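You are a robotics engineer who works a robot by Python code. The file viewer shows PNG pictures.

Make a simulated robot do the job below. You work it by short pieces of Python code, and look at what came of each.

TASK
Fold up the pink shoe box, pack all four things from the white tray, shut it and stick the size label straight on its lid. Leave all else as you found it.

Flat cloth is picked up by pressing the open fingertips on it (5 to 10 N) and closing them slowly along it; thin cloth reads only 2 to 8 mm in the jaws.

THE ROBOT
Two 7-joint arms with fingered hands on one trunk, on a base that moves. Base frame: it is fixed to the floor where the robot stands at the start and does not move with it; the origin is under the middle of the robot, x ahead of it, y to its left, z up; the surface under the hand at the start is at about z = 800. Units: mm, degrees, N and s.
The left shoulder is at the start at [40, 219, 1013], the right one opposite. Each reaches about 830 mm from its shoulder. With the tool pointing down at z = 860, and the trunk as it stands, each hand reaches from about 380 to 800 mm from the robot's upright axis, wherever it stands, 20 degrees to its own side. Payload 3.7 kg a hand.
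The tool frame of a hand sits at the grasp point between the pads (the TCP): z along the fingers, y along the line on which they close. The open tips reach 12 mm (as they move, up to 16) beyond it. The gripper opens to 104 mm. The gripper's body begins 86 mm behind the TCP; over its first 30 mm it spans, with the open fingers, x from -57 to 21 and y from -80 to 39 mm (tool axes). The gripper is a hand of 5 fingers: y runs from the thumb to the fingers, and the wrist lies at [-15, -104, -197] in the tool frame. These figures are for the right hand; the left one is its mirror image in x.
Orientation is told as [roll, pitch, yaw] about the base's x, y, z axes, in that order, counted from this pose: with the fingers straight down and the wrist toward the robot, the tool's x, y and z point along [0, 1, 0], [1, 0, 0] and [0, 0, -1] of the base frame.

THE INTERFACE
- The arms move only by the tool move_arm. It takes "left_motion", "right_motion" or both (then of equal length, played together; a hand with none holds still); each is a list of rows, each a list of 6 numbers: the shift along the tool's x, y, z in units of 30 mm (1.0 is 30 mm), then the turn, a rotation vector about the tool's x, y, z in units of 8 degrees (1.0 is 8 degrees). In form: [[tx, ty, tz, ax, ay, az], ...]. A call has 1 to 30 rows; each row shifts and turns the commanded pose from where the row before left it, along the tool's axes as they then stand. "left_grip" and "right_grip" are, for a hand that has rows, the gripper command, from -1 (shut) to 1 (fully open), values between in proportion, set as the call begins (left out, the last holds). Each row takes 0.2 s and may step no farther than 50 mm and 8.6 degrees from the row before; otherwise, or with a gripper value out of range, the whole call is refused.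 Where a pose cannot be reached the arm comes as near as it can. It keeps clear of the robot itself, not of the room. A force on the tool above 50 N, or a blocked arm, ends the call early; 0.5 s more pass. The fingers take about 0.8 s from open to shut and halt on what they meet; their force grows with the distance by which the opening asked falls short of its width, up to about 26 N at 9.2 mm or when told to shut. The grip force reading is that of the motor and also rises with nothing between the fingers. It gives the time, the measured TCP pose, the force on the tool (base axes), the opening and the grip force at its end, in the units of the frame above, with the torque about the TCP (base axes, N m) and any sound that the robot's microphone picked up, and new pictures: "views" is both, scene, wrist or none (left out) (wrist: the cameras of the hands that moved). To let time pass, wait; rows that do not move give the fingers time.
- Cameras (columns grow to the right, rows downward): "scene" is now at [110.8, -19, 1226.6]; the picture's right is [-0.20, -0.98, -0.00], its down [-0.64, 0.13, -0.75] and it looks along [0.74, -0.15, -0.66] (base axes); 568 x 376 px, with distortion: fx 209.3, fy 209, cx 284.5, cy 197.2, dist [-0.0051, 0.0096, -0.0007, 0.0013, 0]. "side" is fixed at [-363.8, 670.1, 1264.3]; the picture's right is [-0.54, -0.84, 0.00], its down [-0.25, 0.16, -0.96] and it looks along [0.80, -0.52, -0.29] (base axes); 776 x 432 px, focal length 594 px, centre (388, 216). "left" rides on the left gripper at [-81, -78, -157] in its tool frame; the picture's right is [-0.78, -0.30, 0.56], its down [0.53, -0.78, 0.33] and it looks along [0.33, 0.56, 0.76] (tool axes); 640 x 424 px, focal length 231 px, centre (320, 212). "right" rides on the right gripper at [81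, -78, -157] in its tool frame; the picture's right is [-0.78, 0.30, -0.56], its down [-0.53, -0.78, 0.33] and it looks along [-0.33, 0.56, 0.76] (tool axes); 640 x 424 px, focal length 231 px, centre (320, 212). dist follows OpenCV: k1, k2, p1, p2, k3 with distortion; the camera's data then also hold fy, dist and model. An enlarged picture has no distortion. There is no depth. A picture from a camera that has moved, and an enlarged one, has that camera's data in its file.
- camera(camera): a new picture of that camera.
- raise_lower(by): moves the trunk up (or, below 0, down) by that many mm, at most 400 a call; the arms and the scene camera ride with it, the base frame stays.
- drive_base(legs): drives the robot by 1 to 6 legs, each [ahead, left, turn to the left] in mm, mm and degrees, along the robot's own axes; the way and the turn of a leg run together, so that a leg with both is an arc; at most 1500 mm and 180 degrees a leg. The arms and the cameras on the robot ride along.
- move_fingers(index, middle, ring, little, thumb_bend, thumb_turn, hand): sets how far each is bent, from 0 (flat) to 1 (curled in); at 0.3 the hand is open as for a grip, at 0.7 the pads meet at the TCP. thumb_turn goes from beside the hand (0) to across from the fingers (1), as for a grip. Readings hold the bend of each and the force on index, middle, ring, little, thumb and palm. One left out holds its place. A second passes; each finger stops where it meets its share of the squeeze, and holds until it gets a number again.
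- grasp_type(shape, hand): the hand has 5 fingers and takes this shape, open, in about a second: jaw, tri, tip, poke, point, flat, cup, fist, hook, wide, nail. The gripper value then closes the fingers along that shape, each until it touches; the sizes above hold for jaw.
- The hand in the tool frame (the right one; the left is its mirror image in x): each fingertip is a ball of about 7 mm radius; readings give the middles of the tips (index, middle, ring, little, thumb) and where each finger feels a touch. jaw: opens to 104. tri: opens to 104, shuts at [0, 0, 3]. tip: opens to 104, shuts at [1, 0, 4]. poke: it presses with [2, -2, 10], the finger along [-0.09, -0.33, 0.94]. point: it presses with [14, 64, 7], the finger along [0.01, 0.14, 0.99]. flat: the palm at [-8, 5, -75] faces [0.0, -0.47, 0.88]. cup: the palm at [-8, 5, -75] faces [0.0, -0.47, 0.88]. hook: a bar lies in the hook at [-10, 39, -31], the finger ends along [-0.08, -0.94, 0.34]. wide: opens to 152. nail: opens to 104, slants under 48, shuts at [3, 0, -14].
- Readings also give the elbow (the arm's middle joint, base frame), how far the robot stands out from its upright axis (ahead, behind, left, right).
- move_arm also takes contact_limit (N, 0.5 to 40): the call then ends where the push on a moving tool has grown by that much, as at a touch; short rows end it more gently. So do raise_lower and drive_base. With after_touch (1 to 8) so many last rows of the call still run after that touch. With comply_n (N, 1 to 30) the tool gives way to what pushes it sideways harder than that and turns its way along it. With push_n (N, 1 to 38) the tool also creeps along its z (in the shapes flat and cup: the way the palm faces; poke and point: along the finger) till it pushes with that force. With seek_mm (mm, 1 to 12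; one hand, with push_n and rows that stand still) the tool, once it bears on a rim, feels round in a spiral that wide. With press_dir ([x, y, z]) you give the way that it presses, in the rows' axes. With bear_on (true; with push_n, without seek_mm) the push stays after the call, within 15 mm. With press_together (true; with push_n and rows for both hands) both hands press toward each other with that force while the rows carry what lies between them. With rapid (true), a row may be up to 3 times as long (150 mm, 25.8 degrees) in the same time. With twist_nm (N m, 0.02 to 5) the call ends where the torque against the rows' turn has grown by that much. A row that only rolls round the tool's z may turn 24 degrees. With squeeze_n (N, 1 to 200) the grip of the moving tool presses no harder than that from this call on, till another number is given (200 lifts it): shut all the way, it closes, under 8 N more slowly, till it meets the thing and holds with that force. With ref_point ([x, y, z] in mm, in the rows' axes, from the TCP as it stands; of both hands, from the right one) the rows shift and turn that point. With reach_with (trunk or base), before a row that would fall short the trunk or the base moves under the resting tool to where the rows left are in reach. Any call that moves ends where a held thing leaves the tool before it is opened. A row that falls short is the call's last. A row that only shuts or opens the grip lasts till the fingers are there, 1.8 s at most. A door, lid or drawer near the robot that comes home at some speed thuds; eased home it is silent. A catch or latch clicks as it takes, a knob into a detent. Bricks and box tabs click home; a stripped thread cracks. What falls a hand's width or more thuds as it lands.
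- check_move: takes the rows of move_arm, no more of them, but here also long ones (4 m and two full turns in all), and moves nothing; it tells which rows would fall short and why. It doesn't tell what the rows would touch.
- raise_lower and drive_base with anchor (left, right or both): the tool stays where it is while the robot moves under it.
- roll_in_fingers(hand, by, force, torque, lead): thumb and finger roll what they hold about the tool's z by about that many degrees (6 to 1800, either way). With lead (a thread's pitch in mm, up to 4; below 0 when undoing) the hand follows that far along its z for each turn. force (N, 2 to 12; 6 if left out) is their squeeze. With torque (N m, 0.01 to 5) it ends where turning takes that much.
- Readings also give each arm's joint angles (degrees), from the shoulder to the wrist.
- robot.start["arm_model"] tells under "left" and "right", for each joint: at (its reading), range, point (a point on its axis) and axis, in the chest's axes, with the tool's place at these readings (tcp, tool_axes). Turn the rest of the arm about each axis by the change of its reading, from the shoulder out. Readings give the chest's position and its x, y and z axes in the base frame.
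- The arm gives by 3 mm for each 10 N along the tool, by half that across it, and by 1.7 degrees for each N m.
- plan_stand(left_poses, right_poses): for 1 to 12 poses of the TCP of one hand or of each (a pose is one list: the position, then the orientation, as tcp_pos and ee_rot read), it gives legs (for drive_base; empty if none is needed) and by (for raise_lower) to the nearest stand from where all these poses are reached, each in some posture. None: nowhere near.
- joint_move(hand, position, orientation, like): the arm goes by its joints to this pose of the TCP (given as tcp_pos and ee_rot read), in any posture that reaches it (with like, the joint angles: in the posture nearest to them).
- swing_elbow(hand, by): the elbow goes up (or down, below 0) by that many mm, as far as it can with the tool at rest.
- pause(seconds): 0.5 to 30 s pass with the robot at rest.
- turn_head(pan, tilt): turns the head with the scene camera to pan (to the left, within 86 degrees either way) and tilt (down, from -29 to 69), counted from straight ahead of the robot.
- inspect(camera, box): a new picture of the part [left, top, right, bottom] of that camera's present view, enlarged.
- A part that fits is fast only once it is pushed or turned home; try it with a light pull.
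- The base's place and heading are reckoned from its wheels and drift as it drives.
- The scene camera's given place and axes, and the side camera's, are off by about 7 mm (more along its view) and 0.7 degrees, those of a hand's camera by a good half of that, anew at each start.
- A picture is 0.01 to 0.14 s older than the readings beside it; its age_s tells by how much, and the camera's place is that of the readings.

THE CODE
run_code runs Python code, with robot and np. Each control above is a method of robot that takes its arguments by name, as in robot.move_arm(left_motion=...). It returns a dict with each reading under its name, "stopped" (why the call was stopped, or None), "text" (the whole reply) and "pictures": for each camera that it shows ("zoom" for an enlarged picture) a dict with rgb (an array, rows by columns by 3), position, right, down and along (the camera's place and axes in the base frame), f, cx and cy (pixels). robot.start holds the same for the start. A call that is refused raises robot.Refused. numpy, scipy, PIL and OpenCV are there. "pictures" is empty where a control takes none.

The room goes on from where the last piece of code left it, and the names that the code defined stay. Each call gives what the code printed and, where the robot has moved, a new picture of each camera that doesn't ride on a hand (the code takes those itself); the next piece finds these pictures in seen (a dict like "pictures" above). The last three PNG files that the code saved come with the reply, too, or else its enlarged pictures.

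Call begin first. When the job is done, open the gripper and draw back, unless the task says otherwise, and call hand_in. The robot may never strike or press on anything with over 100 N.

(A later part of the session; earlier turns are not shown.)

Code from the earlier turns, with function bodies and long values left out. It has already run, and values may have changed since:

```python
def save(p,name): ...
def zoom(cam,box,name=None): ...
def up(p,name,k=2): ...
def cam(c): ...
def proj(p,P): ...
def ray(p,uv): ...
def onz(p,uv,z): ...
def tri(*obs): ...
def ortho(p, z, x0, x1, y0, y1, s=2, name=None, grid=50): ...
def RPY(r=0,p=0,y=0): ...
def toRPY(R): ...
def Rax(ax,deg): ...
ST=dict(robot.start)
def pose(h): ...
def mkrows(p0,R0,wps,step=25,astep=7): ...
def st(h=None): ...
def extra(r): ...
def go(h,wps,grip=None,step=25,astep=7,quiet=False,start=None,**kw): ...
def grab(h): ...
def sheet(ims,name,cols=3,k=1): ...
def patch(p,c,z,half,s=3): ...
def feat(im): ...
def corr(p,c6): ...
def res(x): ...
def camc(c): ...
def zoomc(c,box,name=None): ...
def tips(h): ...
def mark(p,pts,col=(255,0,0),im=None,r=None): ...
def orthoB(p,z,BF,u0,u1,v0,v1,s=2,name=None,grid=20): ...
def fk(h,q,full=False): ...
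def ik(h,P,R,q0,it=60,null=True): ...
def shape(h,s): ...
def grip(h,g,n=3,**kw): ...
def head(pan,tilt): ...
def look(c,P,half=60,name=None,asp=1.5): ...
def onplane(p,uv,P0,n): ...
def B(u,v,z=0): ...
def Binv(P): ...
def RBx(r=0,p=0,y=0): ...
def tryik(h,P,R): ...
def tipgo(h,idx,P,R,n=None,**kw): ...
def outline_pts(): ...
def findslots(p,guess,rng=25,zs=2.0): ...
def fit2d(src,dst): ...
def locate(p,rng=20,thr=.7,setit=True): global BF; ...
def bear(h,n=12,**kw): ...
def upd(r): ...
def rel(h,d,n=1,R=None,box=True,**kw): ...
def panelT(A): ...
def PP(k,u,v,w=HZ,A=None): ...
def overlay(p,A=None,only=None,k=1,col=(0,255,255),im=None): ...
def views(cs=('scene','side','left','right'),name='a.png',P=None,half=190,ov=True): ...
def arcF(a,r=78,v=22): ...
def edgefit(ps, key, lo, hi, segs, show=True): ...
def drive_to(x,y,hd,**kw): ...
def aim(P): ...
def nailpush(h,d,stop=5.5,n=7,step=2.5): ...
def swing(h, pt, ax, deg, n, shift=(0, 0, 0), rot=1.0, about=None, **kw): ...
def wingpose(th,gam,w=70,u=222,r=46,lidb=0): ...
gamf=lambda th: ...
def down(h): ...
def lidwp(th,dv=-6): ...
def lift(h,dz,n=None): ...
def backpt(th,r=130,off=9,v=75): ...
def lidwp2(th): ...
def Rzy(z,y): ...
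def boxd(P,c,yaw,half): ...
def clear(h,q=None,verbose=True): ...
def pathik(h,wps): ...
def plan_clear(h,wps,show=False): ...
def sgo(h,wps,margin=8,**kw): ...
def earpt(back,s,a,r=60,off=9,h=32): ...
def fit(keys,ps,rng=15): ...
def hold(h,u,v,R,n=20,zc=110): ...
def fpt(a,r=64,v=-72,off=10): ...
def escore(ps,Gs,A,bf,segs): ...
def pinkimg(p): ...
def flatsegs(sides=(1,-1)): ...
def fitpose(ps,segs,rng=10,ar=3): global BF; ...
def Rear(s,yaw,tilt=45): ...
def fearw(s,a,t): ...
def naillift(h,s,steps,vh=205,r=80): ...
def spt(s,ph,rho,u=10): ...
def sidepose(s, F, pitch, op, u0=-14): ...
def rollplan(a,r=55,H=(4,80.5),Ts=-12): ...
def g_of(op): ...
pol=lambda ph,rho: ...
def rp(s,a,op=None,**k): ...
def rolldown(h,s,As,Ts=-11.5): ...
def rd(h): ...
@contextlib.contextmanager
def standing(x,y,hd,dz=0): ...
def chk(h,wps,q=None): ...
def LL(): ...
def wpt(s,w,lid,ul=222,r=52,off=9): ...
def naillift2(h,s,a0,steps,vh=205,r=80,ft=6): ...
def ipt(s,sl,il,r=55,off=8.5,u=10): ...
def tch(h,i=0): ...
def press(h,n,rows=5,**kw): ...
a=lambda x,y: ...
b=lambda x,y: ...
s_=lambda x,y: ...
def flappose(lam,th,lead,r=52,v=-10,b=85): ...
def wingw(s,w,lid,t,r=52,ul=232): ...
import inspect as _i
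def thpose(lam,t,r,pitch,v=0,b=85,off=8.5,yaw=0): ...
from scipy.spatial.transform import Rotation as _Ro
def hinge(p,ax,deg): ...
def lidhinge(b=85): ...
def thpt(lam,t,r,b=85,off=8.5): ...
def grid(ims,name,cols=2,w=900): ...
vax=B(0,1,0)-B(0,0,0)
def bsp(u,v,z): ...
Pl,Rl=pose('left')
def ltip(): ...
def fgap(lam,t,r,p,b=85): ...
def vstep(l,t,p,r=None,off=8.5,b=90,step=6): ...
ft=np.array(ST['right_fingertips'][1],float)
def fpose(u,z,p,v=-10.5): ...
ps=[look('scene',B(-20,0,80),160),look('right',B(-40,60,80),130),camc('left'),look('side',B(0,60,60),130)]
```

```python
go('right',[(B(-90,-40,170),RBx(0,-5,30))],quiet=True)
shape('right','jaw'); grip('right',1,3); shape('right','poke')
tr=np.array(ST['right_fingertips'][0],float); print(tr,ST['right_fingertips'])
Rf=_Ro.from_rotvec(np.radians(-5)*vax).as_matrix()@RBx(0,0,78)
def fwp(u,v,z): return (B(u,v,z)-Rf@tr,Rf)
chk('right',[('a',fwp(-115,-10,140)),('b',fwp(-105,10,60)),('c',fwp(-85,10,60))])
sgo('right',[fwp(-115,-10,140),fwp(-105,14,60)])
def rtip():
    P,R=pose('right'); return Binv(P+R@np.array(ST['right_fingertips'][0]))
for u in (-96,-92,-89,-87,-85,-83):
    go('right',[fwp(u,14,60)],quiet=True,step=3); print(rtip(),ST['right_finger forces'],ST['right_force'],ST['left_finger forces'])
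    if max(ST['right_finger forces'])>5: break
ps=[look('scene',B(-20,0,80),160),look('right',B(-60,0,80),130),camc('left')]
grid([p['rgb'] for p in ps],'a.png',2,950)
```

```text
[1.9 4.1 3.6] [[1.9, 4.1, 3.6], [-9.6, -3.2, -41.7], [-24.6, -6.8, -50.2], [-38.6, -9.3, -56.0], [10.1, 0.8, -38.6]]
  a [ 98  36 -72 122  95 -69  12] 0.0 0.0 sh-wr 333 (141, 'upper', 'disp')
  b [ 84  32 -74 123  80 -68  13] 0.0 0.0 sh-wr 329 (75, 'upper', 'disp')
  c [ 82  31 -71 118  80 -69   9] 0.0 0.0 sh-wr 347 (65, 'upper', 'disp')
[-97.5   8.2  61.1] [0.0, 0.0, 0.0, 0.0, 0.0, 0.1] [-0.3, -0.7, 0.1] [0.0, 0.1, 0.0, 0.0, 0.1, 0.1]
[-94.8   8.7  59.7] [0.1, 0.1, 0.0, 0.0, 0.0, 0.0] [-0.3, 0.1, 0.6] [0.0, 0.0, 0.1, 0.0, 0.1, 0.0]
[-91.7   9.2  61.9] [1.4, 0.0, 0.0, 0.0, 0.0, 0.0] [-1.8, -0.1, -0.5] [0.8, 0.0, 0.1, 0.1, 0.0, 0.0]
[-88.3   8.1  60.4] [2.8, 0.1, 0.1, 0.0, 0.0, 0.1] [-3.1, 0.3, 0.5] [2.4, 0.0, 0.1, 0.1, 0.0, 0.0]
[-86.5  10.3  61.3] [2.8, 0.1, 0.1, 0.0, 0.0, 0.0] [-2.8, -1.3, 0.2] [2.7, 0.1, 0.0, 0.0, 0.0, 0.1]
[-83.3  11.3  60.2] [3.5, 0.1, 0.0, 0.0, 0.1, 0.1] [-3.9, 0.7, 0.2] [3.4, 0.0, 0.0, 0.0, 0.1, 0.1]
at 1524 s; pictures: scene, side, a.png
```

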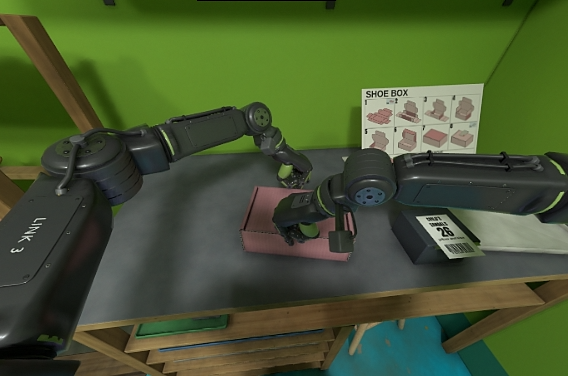

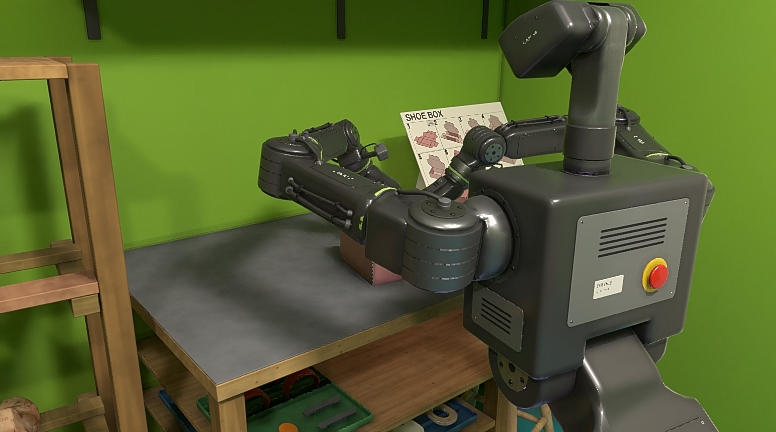

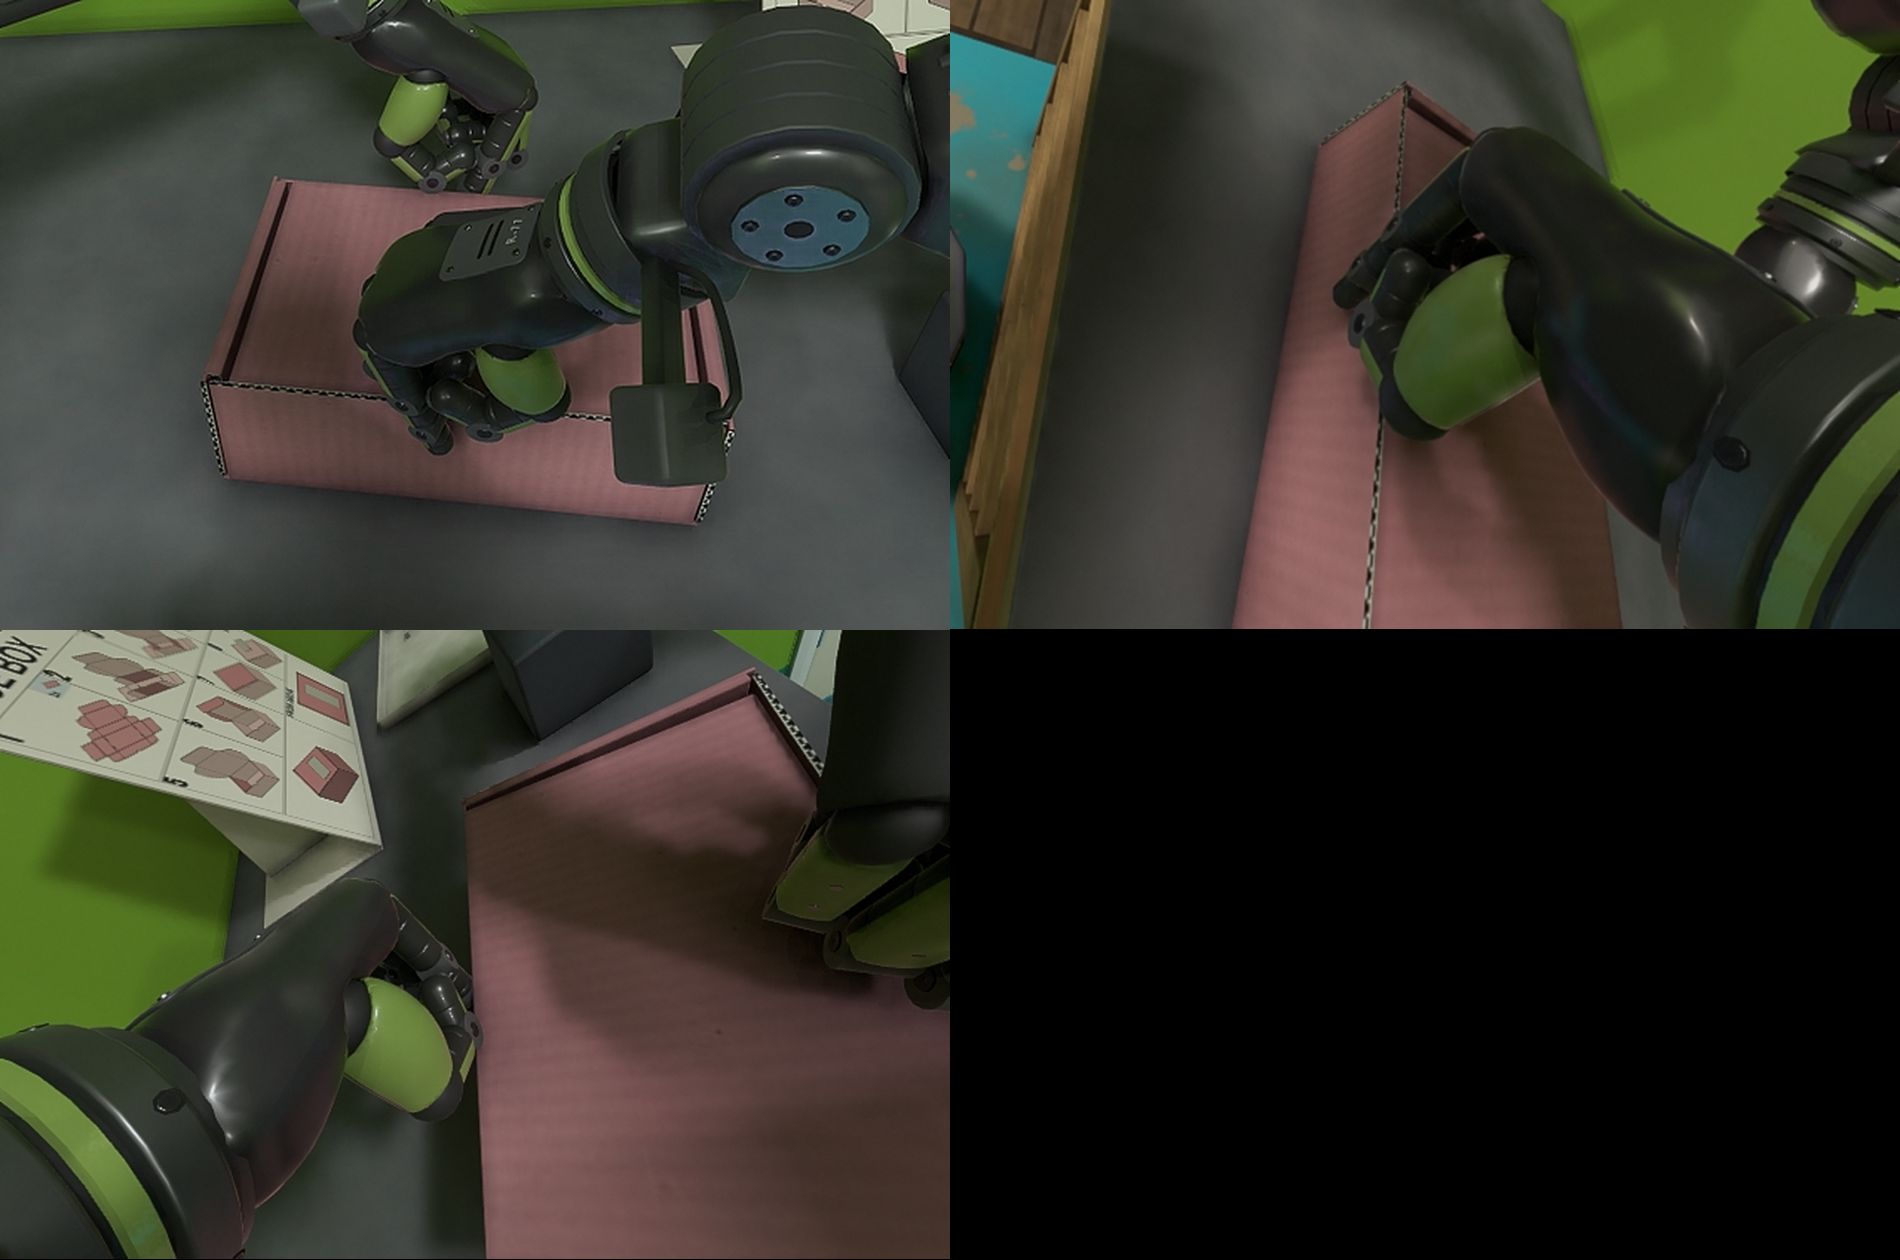

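```python
go('right',[fwp(-81,14,60)],quiet=True,step=3); print(rtip(),ST['right_finger forces'],ST['right_force'],ST['left_finger forces'])
upd(robot.pause(seconds=25)); print(rtip(),ST['right_finger forces'],ST['right_force'],ST['left_finger forces'])
go('right',[fwp(-90,14,60),fwp(-105,14,62)],quiet=True,step=5)
go('right',[fwp(-115,-30,150)],quiet=True)
upd(robot.pause(seconds=3))
ps=[look('scene',B(-20,0,80),160),look('right',B(-60,0,80),160),camc('left')]
grid([p['rgb'] for p in ps],'a.png',2,950)
```

```text
[-82.4  10.7  60.6] [4.5, 0.0, 0.0, 0.0, 0.1, 0.0] [-4.1, 1.4, 0.2] [3.8, 0.1, 0.0, 0.0, 0.1, 0.1]
[-84.   11.4  59.5] [7.4, 0.0, 0.0, 0.0, 0.1, 0.0] [-7.9, -0.1, -0.2] [7.2, 0.1, 0.1, 0.0, 0.0, 0.1]
at 1555 s; pictures: scene, side, a.png
```

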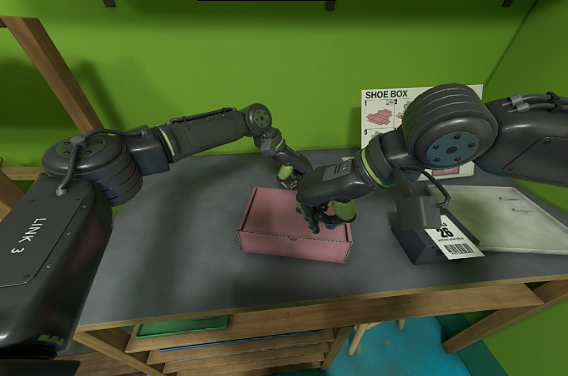

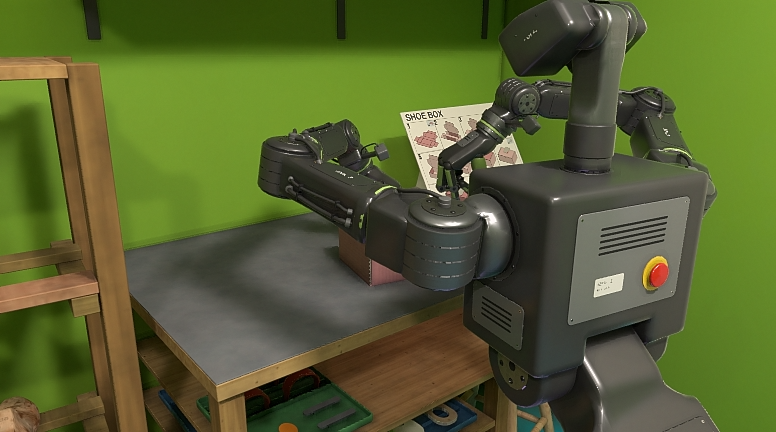

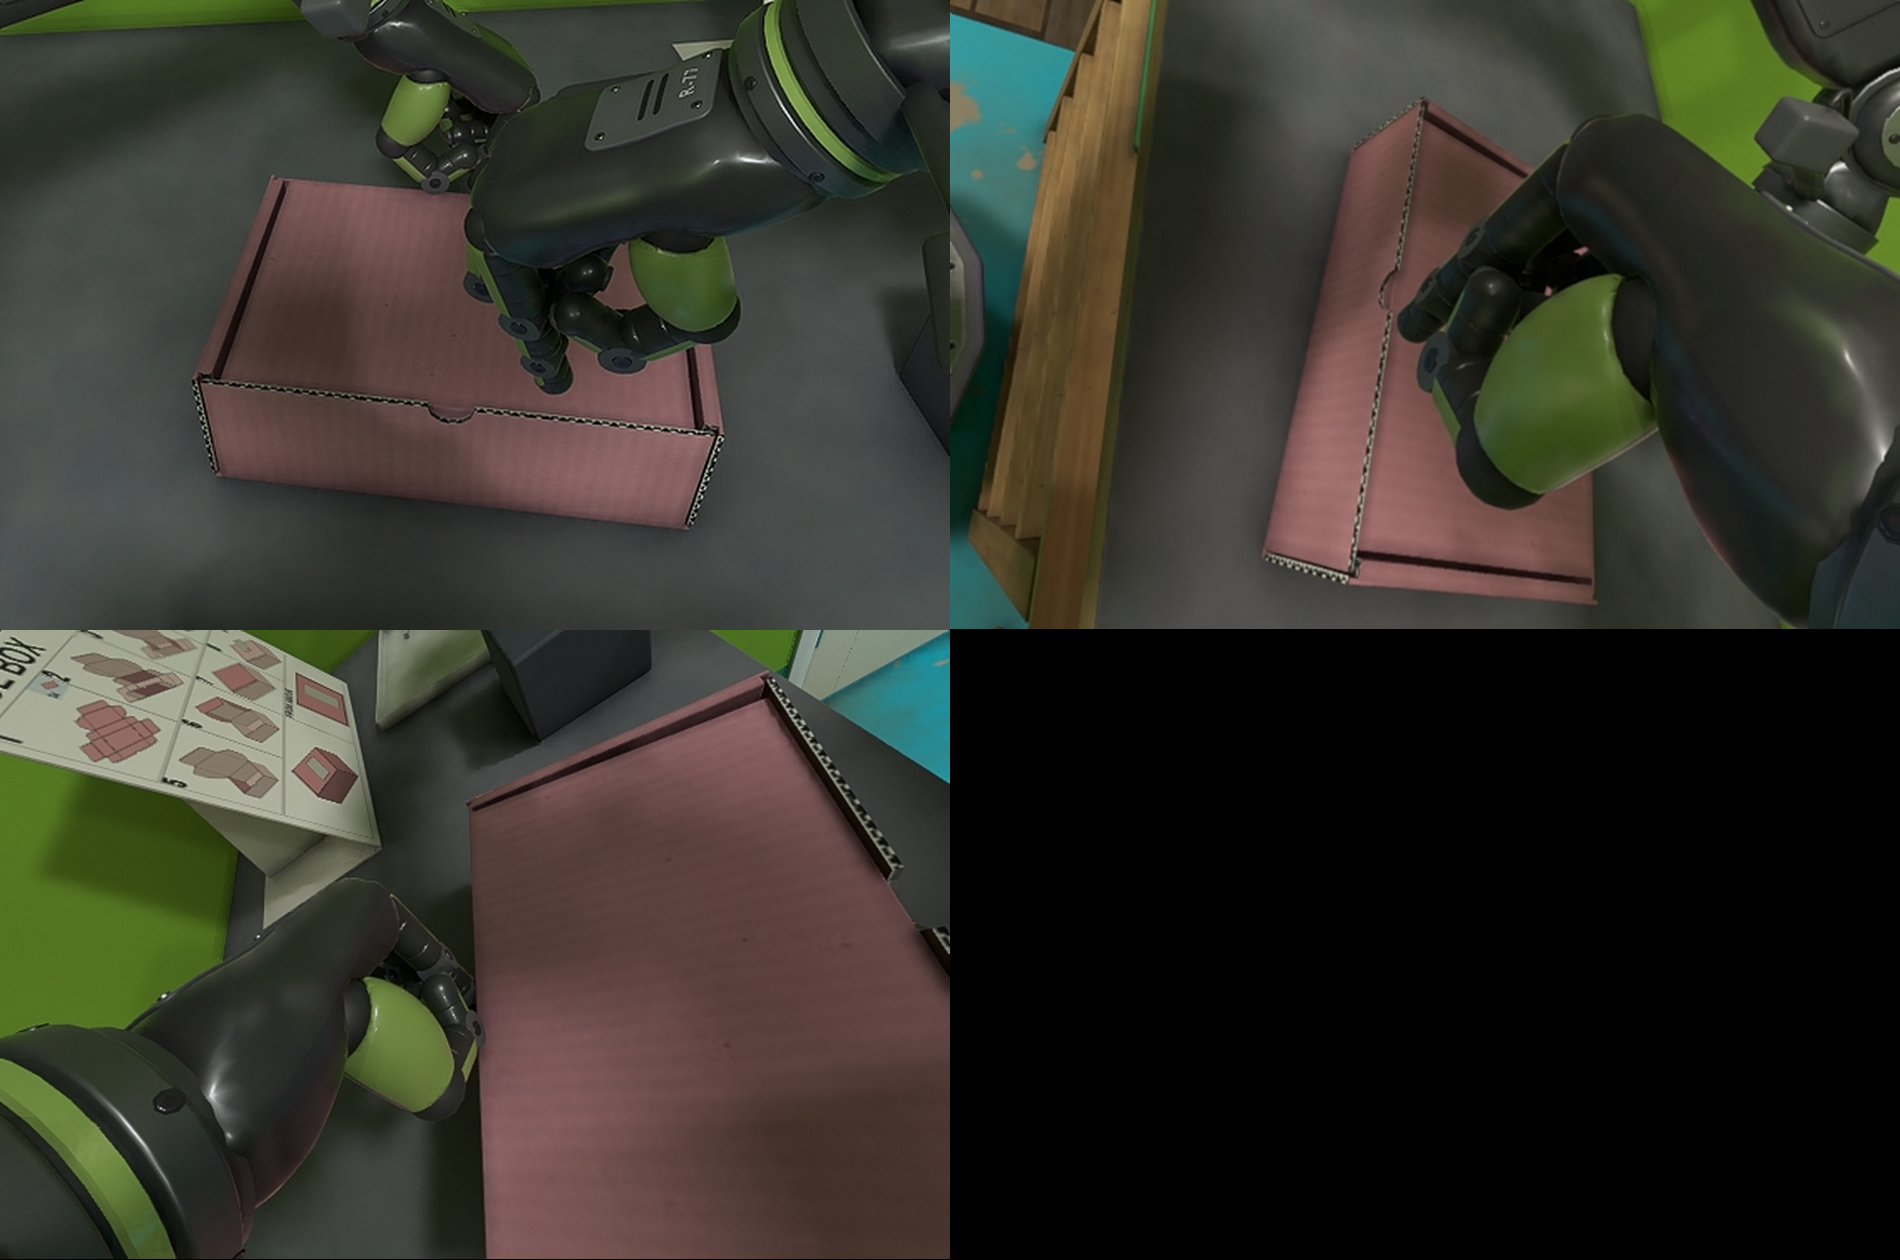

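```python
go('left',[bsp(104,15,58),bsp(115,60,110),bsp(100,170,160)],quiet=True)
sgo('left',[(B(0,230,190),Rl)])
sgo('right',[(B(-110,-110,230),RBx(0,-5,50))])
head(-25,35)
c=look('scene',np.array([830,-345,880.]),130)
d=look('scene',np.array([530,-335,860.]),110)
grid([c['rgb'],d['rgb'],camc('right')['rgb'],camc('scene')['rgb']],'a.png',2,950)
```

```text
at 1564 s; pictures: scene, side, a.png
```

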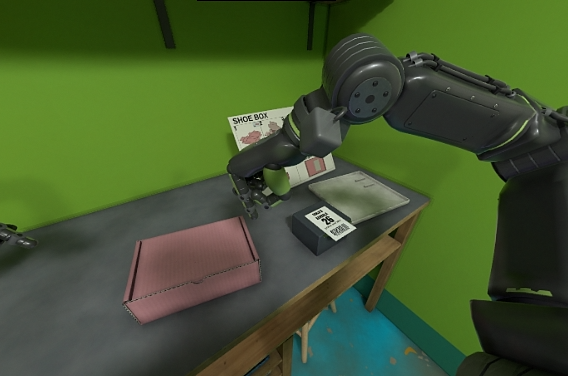

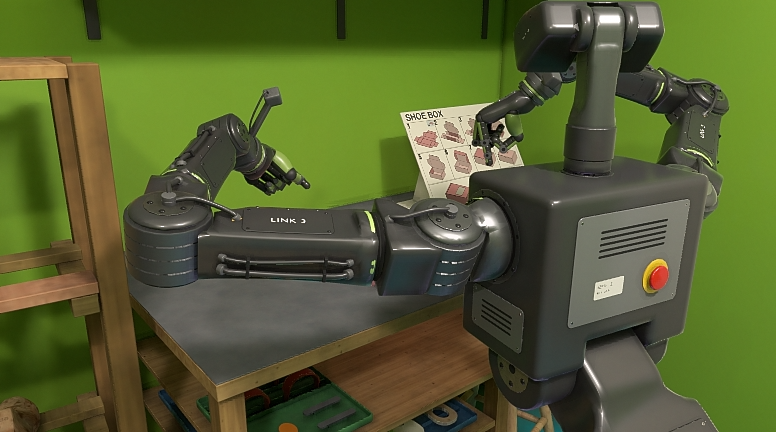

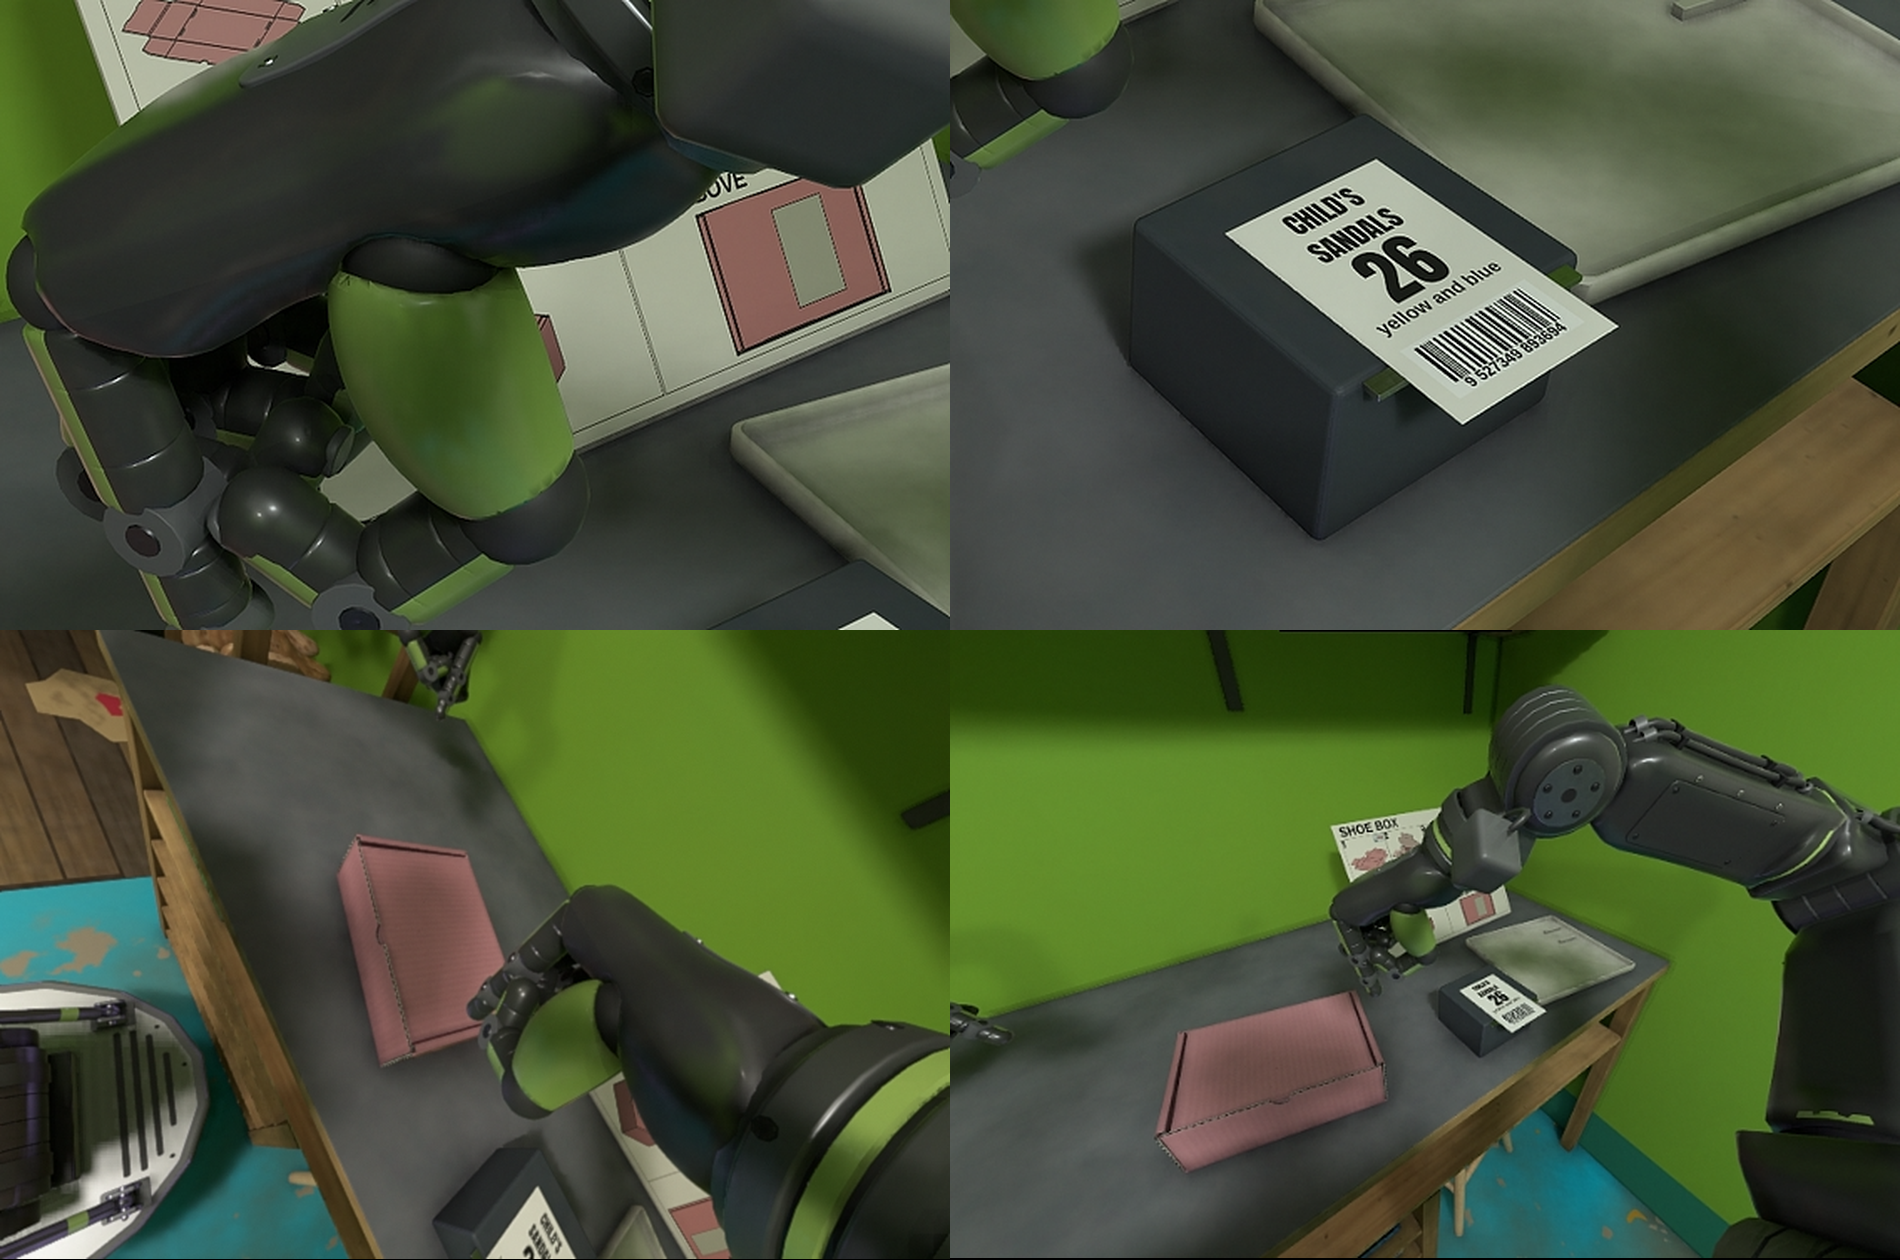

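```python
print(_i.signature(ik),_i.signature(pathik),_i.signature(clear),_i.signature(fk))
print(robot.start['arm_model']['right']['range'], ST['right_joint angles'],ST['robot x, y, heading'],ST['trunk travel left (down, up)'],ST['chest position'])
def Rh(yaw,down_=0,thumb_up=True,roll=0):
    z=np.array([np.cos(np.radians(yaw))*np.cos(np.radians(down_)),np.sin(np.radians(yaw))*np.cos(np.radians(down_)),-np.sin(np.radians(down_))])
    y=np.array([0,0,-1. if thumb_up else 1.]); y=y-z*(y@z); y/=np.linalg.norm(y)
    R=np.column_stack([np.cross(y,z),y,z]); return R@_Ro.from_euler('z',roll,degrees=True).as_matrix()
Pg=np.array([491,-340.6,872.])
for tu in (True,False):
    R=Rh(6,0,tu); R2=Rh(-7,20,tu)
    ps_=[list(Pg)+list(toRPY(R)),list(B(-47,0,112))+list(toRPY(R2))]
    r=robot.plan_stand(right_poses=[[float(x) for x in p] for p in ps_]); print(tu,r['text'])
```

```text
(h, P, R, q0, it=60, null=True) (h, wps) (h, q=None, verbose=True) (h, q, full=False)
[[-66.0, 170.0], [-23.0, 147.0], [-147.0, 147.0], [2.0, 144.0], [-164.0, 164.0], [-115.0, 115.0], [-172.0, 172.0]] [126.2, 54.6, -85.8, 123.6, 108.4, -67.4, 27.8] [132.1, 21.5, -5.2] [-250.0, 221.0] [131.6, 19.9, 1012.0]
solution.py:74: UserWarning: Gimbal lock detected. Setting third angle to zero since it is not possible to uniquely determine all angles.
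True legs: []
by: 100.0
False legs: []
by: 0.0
at 1564 s; pictures: scene, side
```

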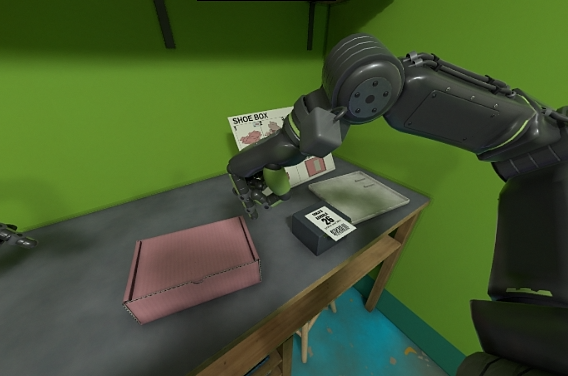

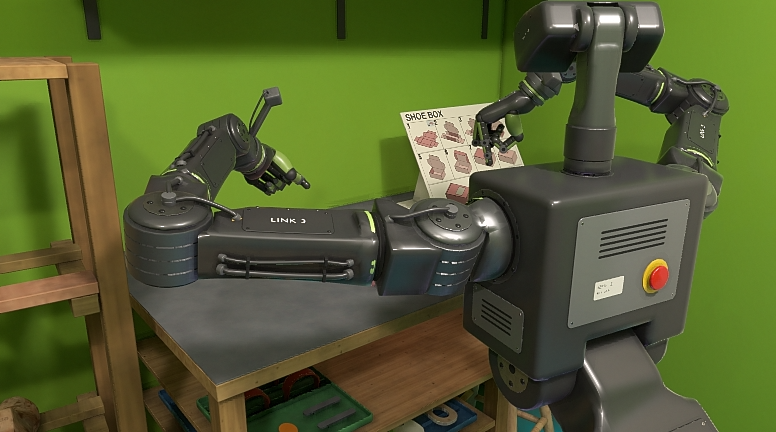

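```python
import warnings; warnings.filterwarnings('ignore')
rngR=np.array(robot.start['arm_model']['right']['range'])
q0=np.array(ST['right_joint angles'])
print(ik('right',*pose('right'),q0))
rs=np.random.RandomState(0)
def sols(h,P,R,n=14):
    rg=np.array(robot.start['arm_model'][h]['range']); out=[]
    for k in range(n):
        s=rg[:,0]+(rg[:,1]-rg[:,0])*(0.2+0.6*rs.rand(7)) if k else np.array(ST[h+'_joint angles'])
        r=ik(h,P,R,s)
        q=np.array(r[0])
        if r[1]<1.5 and r[2]<1:
            m=np.min(np.minimum(q-rg[:,0],rg[:,1]-q))
            if not any(np.abs(q-o[0]).max()<25 for o in out): out.append((q,m))
    return sorted(out,key=lambda o:-o[1])
for tu in (True,False):
  for stand in [(0,-80,0,0),(-60,-80,0,0),(-20,-80,0,-120)]:
    with standing(*stand):
        for n,P,R in [('grab',Pg,Rh(6,0,tu)),('lay',B(-47,0,112),Rh(-7,20,tu))]:
            s=sols('right',P,R,8)
            print(tu,stand,n,[(np.round(q).astype(int).tolist(),round(m)) for q,m in s[:2]])
```

```text
(array([105.6,  50.9, -61.7, 123.4, 100.8, -80.5,  31.1]), np.float64(1.2710574864626038e-13), np.float64(3.7772189765670726e-14))
True (0, -80, 0, 0) grab [([62, 73, -69, 137, -146, 65, 66], 7), ([34, 65, -36, 137, -146, 73, 54], 7)]
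True (0, -80, 0, 0) lay [([103, -3, -94, 79, 71, -88, -90], 20), ([109, -4, -101, 79, -103, 82, 91], 19)]
True (-60, -80, 0, 0) grab [([75, 67, -80, 124, 37, -60, -116], 20), ([-53, 124, 36, 124, -149, 44, 95], 13)]
True (-60, -80, 0, 0) lay [([98, -7, -89, 63, 65, -86, -103], 16)]
True (-20, -80, 0, -120) grab [([76, 67, -55, 131, -123, 79, 54], 13), ([92, 70, -73, 131, 59, -73, -122], 13)]
True (-20, -80, 0, -120) lay [([115, -6, -89, 64, 80, -92, -104], 17), ([120, -7, -97, 64, -91, 86, 76], 16)]
False (0, -80, 0, 0) grab [([26, 64, -65, 114, -92, -71, 135], 30), ([8, 58, -41, 114, 81, 59, -44], 30)]
False (0, -80, 0, 0) lay [([40, -4, -63, 95, -65, -76, 69], 19), ([25, -15, -47, 95, 100, 57, -117], 8)]
False (-60, -80, 0, 0) grab [([2, 20, -3, 104, 24, 23, -4], 40), ([32, 57, -63, 104, -91, -64, 139], 33)]
False (-60, -80, 0, 0) lay [([49, -4, -64, 83, -60, -73, 78], 19), ([40, -9, -53, 83, 110, 63, -108], 14)]
False (-20, -80, 0, -120) grab [([38, 71, -58, 126, -72, -60, 125], 18), ([4, 19, 6, 126, -15, -3, 38], 18)]
False (-20, -80, 0, -120) lay [([60, -5, -61, 96, -47, -83, 60], 18), ([53, -10, -54, 96, 127, 77, -125], 13)]
at 1564 s; pictures: none, as the robot has not moved
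```

```python
print(ST['stands out'])
drive_to(-50,-130,0)
print(ST['robot x, y, heading'])
head(-12,28)
c=look('scene',np.array([850,-345,900.]),150)
d=look('scene',np.array([530,-335,860.]),110)
grid([c['rgb'],d['rgb'],camc('right')['rgb'],camc('left')['rgb']],'a.png',2,950)
print(pose('right')[0],pose('left')[0])
```

```text
[523.0, 420.0, 591.0, 529.0]
base [-47.3, -132.8, 0.3] out [523.0, 419.0, 591.0, 529.0]
[-47.3, -132.8, 0.3]
[ 309.7 -228.2 1032. ] [428.8 107.  991.1]
at 1567 s; pictures: scene, side, a.png
```

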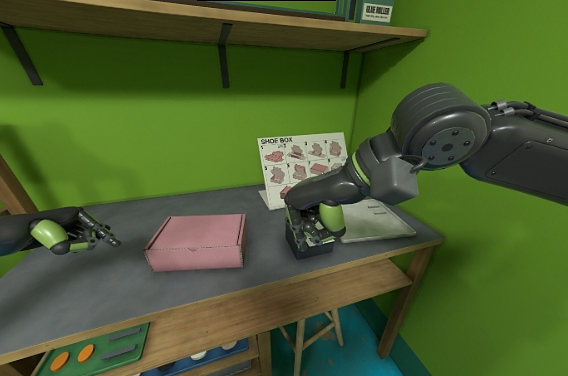

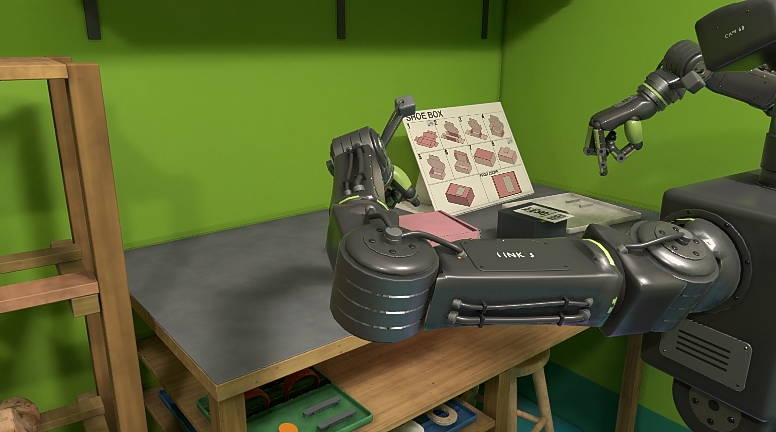

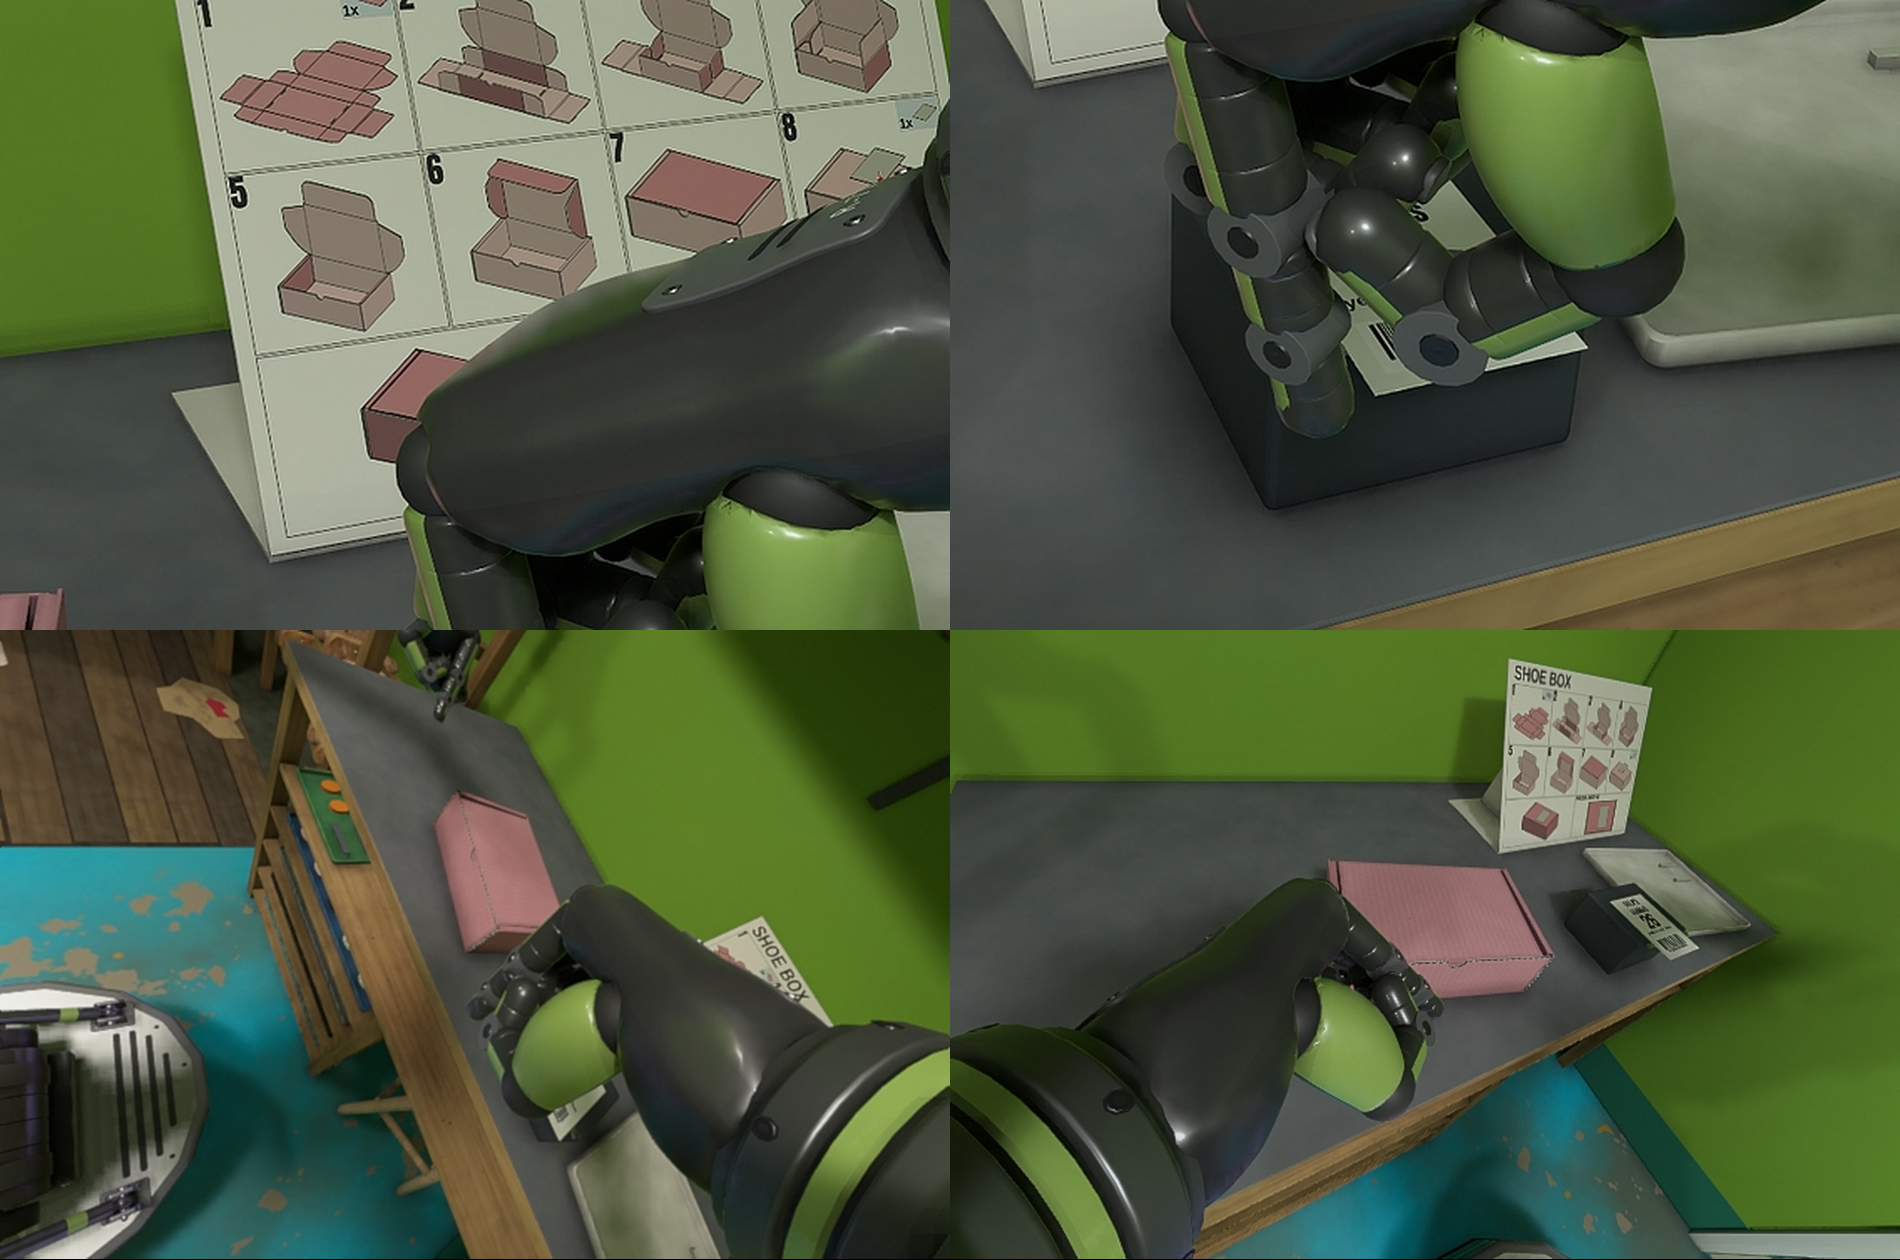

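```python
Rg=Rh(6,0,False)
wr_=[('a',(np.array([400,-300,1010.]),RPY(0,-25,30) if True else None)),('b',(np.array([430,-340,970.]),Rh(10,35,False))),('c',(np.array([425,-347,900.]),Rh(6,10,False))),('d',(np.array([430,-347,872.]),Rg)),('e',(Pg,Rg))]
chk('right',wr_)
print(ST['right_joint angles'],ST['right_elbow'])
```

```text
a [ 94  69 -64 129  76 -60  38] 0.0 0.0 sh-wr 299 (150, 'upper', 'rwall')
  b [ 52  75 -53 143  -3 -55  83] 6.5 0.8 sh-wr 233 (142, 'upper', 'rwall')
  c [ 13  62 -46 131 -75 -57 113] 0.0 0.0 sh-wr 291 (126, 'wrist', 'disp')
  d [ 12  55 -49 118 -97 -62 127] 0.0 0.0 sh-wr 348 (100, 'wrist', 'table')
  e [ 22  49 -51 108 -95 -57 130] 0.0 0.0 sh-wr 393 (44, 'wrist', 'table')
[126.2, 54.4, -85.8, 123.4, 108.3, -67.4, 27.8] [154.5, -594.6, 1132.5]
at 1567 s; pictures: none, as the robot has not moved
```

```python
drive_to(-92,-130,0)
shape('right','jaw'); grip('right',1,3); shape('right','tri'); grip('right',g_of(24),4)
print(ST['right_fingertips'],ST['right_opening'])
wr_=[('a',(np.array([410,-290,1000.]),RPY(0,-25,30))),('b',(np.array([435,-340,940.]),Rh(10,35,False))),('c',(np.array([425,-347,895.]),Rh(6,10,False))),('d',(np.array([430,-347,872.]),Rg))]
chk('right',wr_)
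sgo('right',[w for n,w in wr_])
print(pose('right'),ST['right_joint angles'],ST['right_elbow'])
c=look('scene',np.array([850,-345,900.]),150)
d=look('scene',np.array([520,-335,860.]),110)
grid([c['rgb'],d['rgb'],camc('right')['rgb'],look('side',np.array([480,-335,860.]),130)['rgb']],'a.png',2,950)
```

```text
base [-91.3, -125.7, 0.1] out [523.0, 420.0, 591.0, 529.0]
[[9.2, 18.3, 4.6], [-9.3, 19.7, 4.2], [-25.3, -6.9, -54.9], [-36.6, -8.3, -62.4], [1.2, -20.0, 2.9]] 24.2
  a [ 92  62 -67 120  72 -57  34] 0.0 0.0 sh-wr 342 (170, 'upper', 'rwall')
  b [ 45  67 -49 133  -8 -49  79] 0.0 0.0 sh-wr 280 (140, 'wrist', 'disp')
  c [ 10  50 -33 123 -76 -43 111] 0.0 0.0 sh-wr 329 (125, 'wrist', 'table')
  d [ 16  50 -46 111 -97 -56 130] 0.0 0.0 sh-wr 380 (100, 'wrist', 'table')
(array([ 430.8, -348. ,  871. ]), array([[-0.1,  0. ,  1. ],
       [ 1. , -0. ,  0.1],
       [ 0. ,  1. , -0. ]])) [55.8, 57.8, -97.8, 111.0, -80.8, -82.3, 131.2] [99.9, -603.2, 908.3]
at 1578 s; pictures: scene, side, a.png
```

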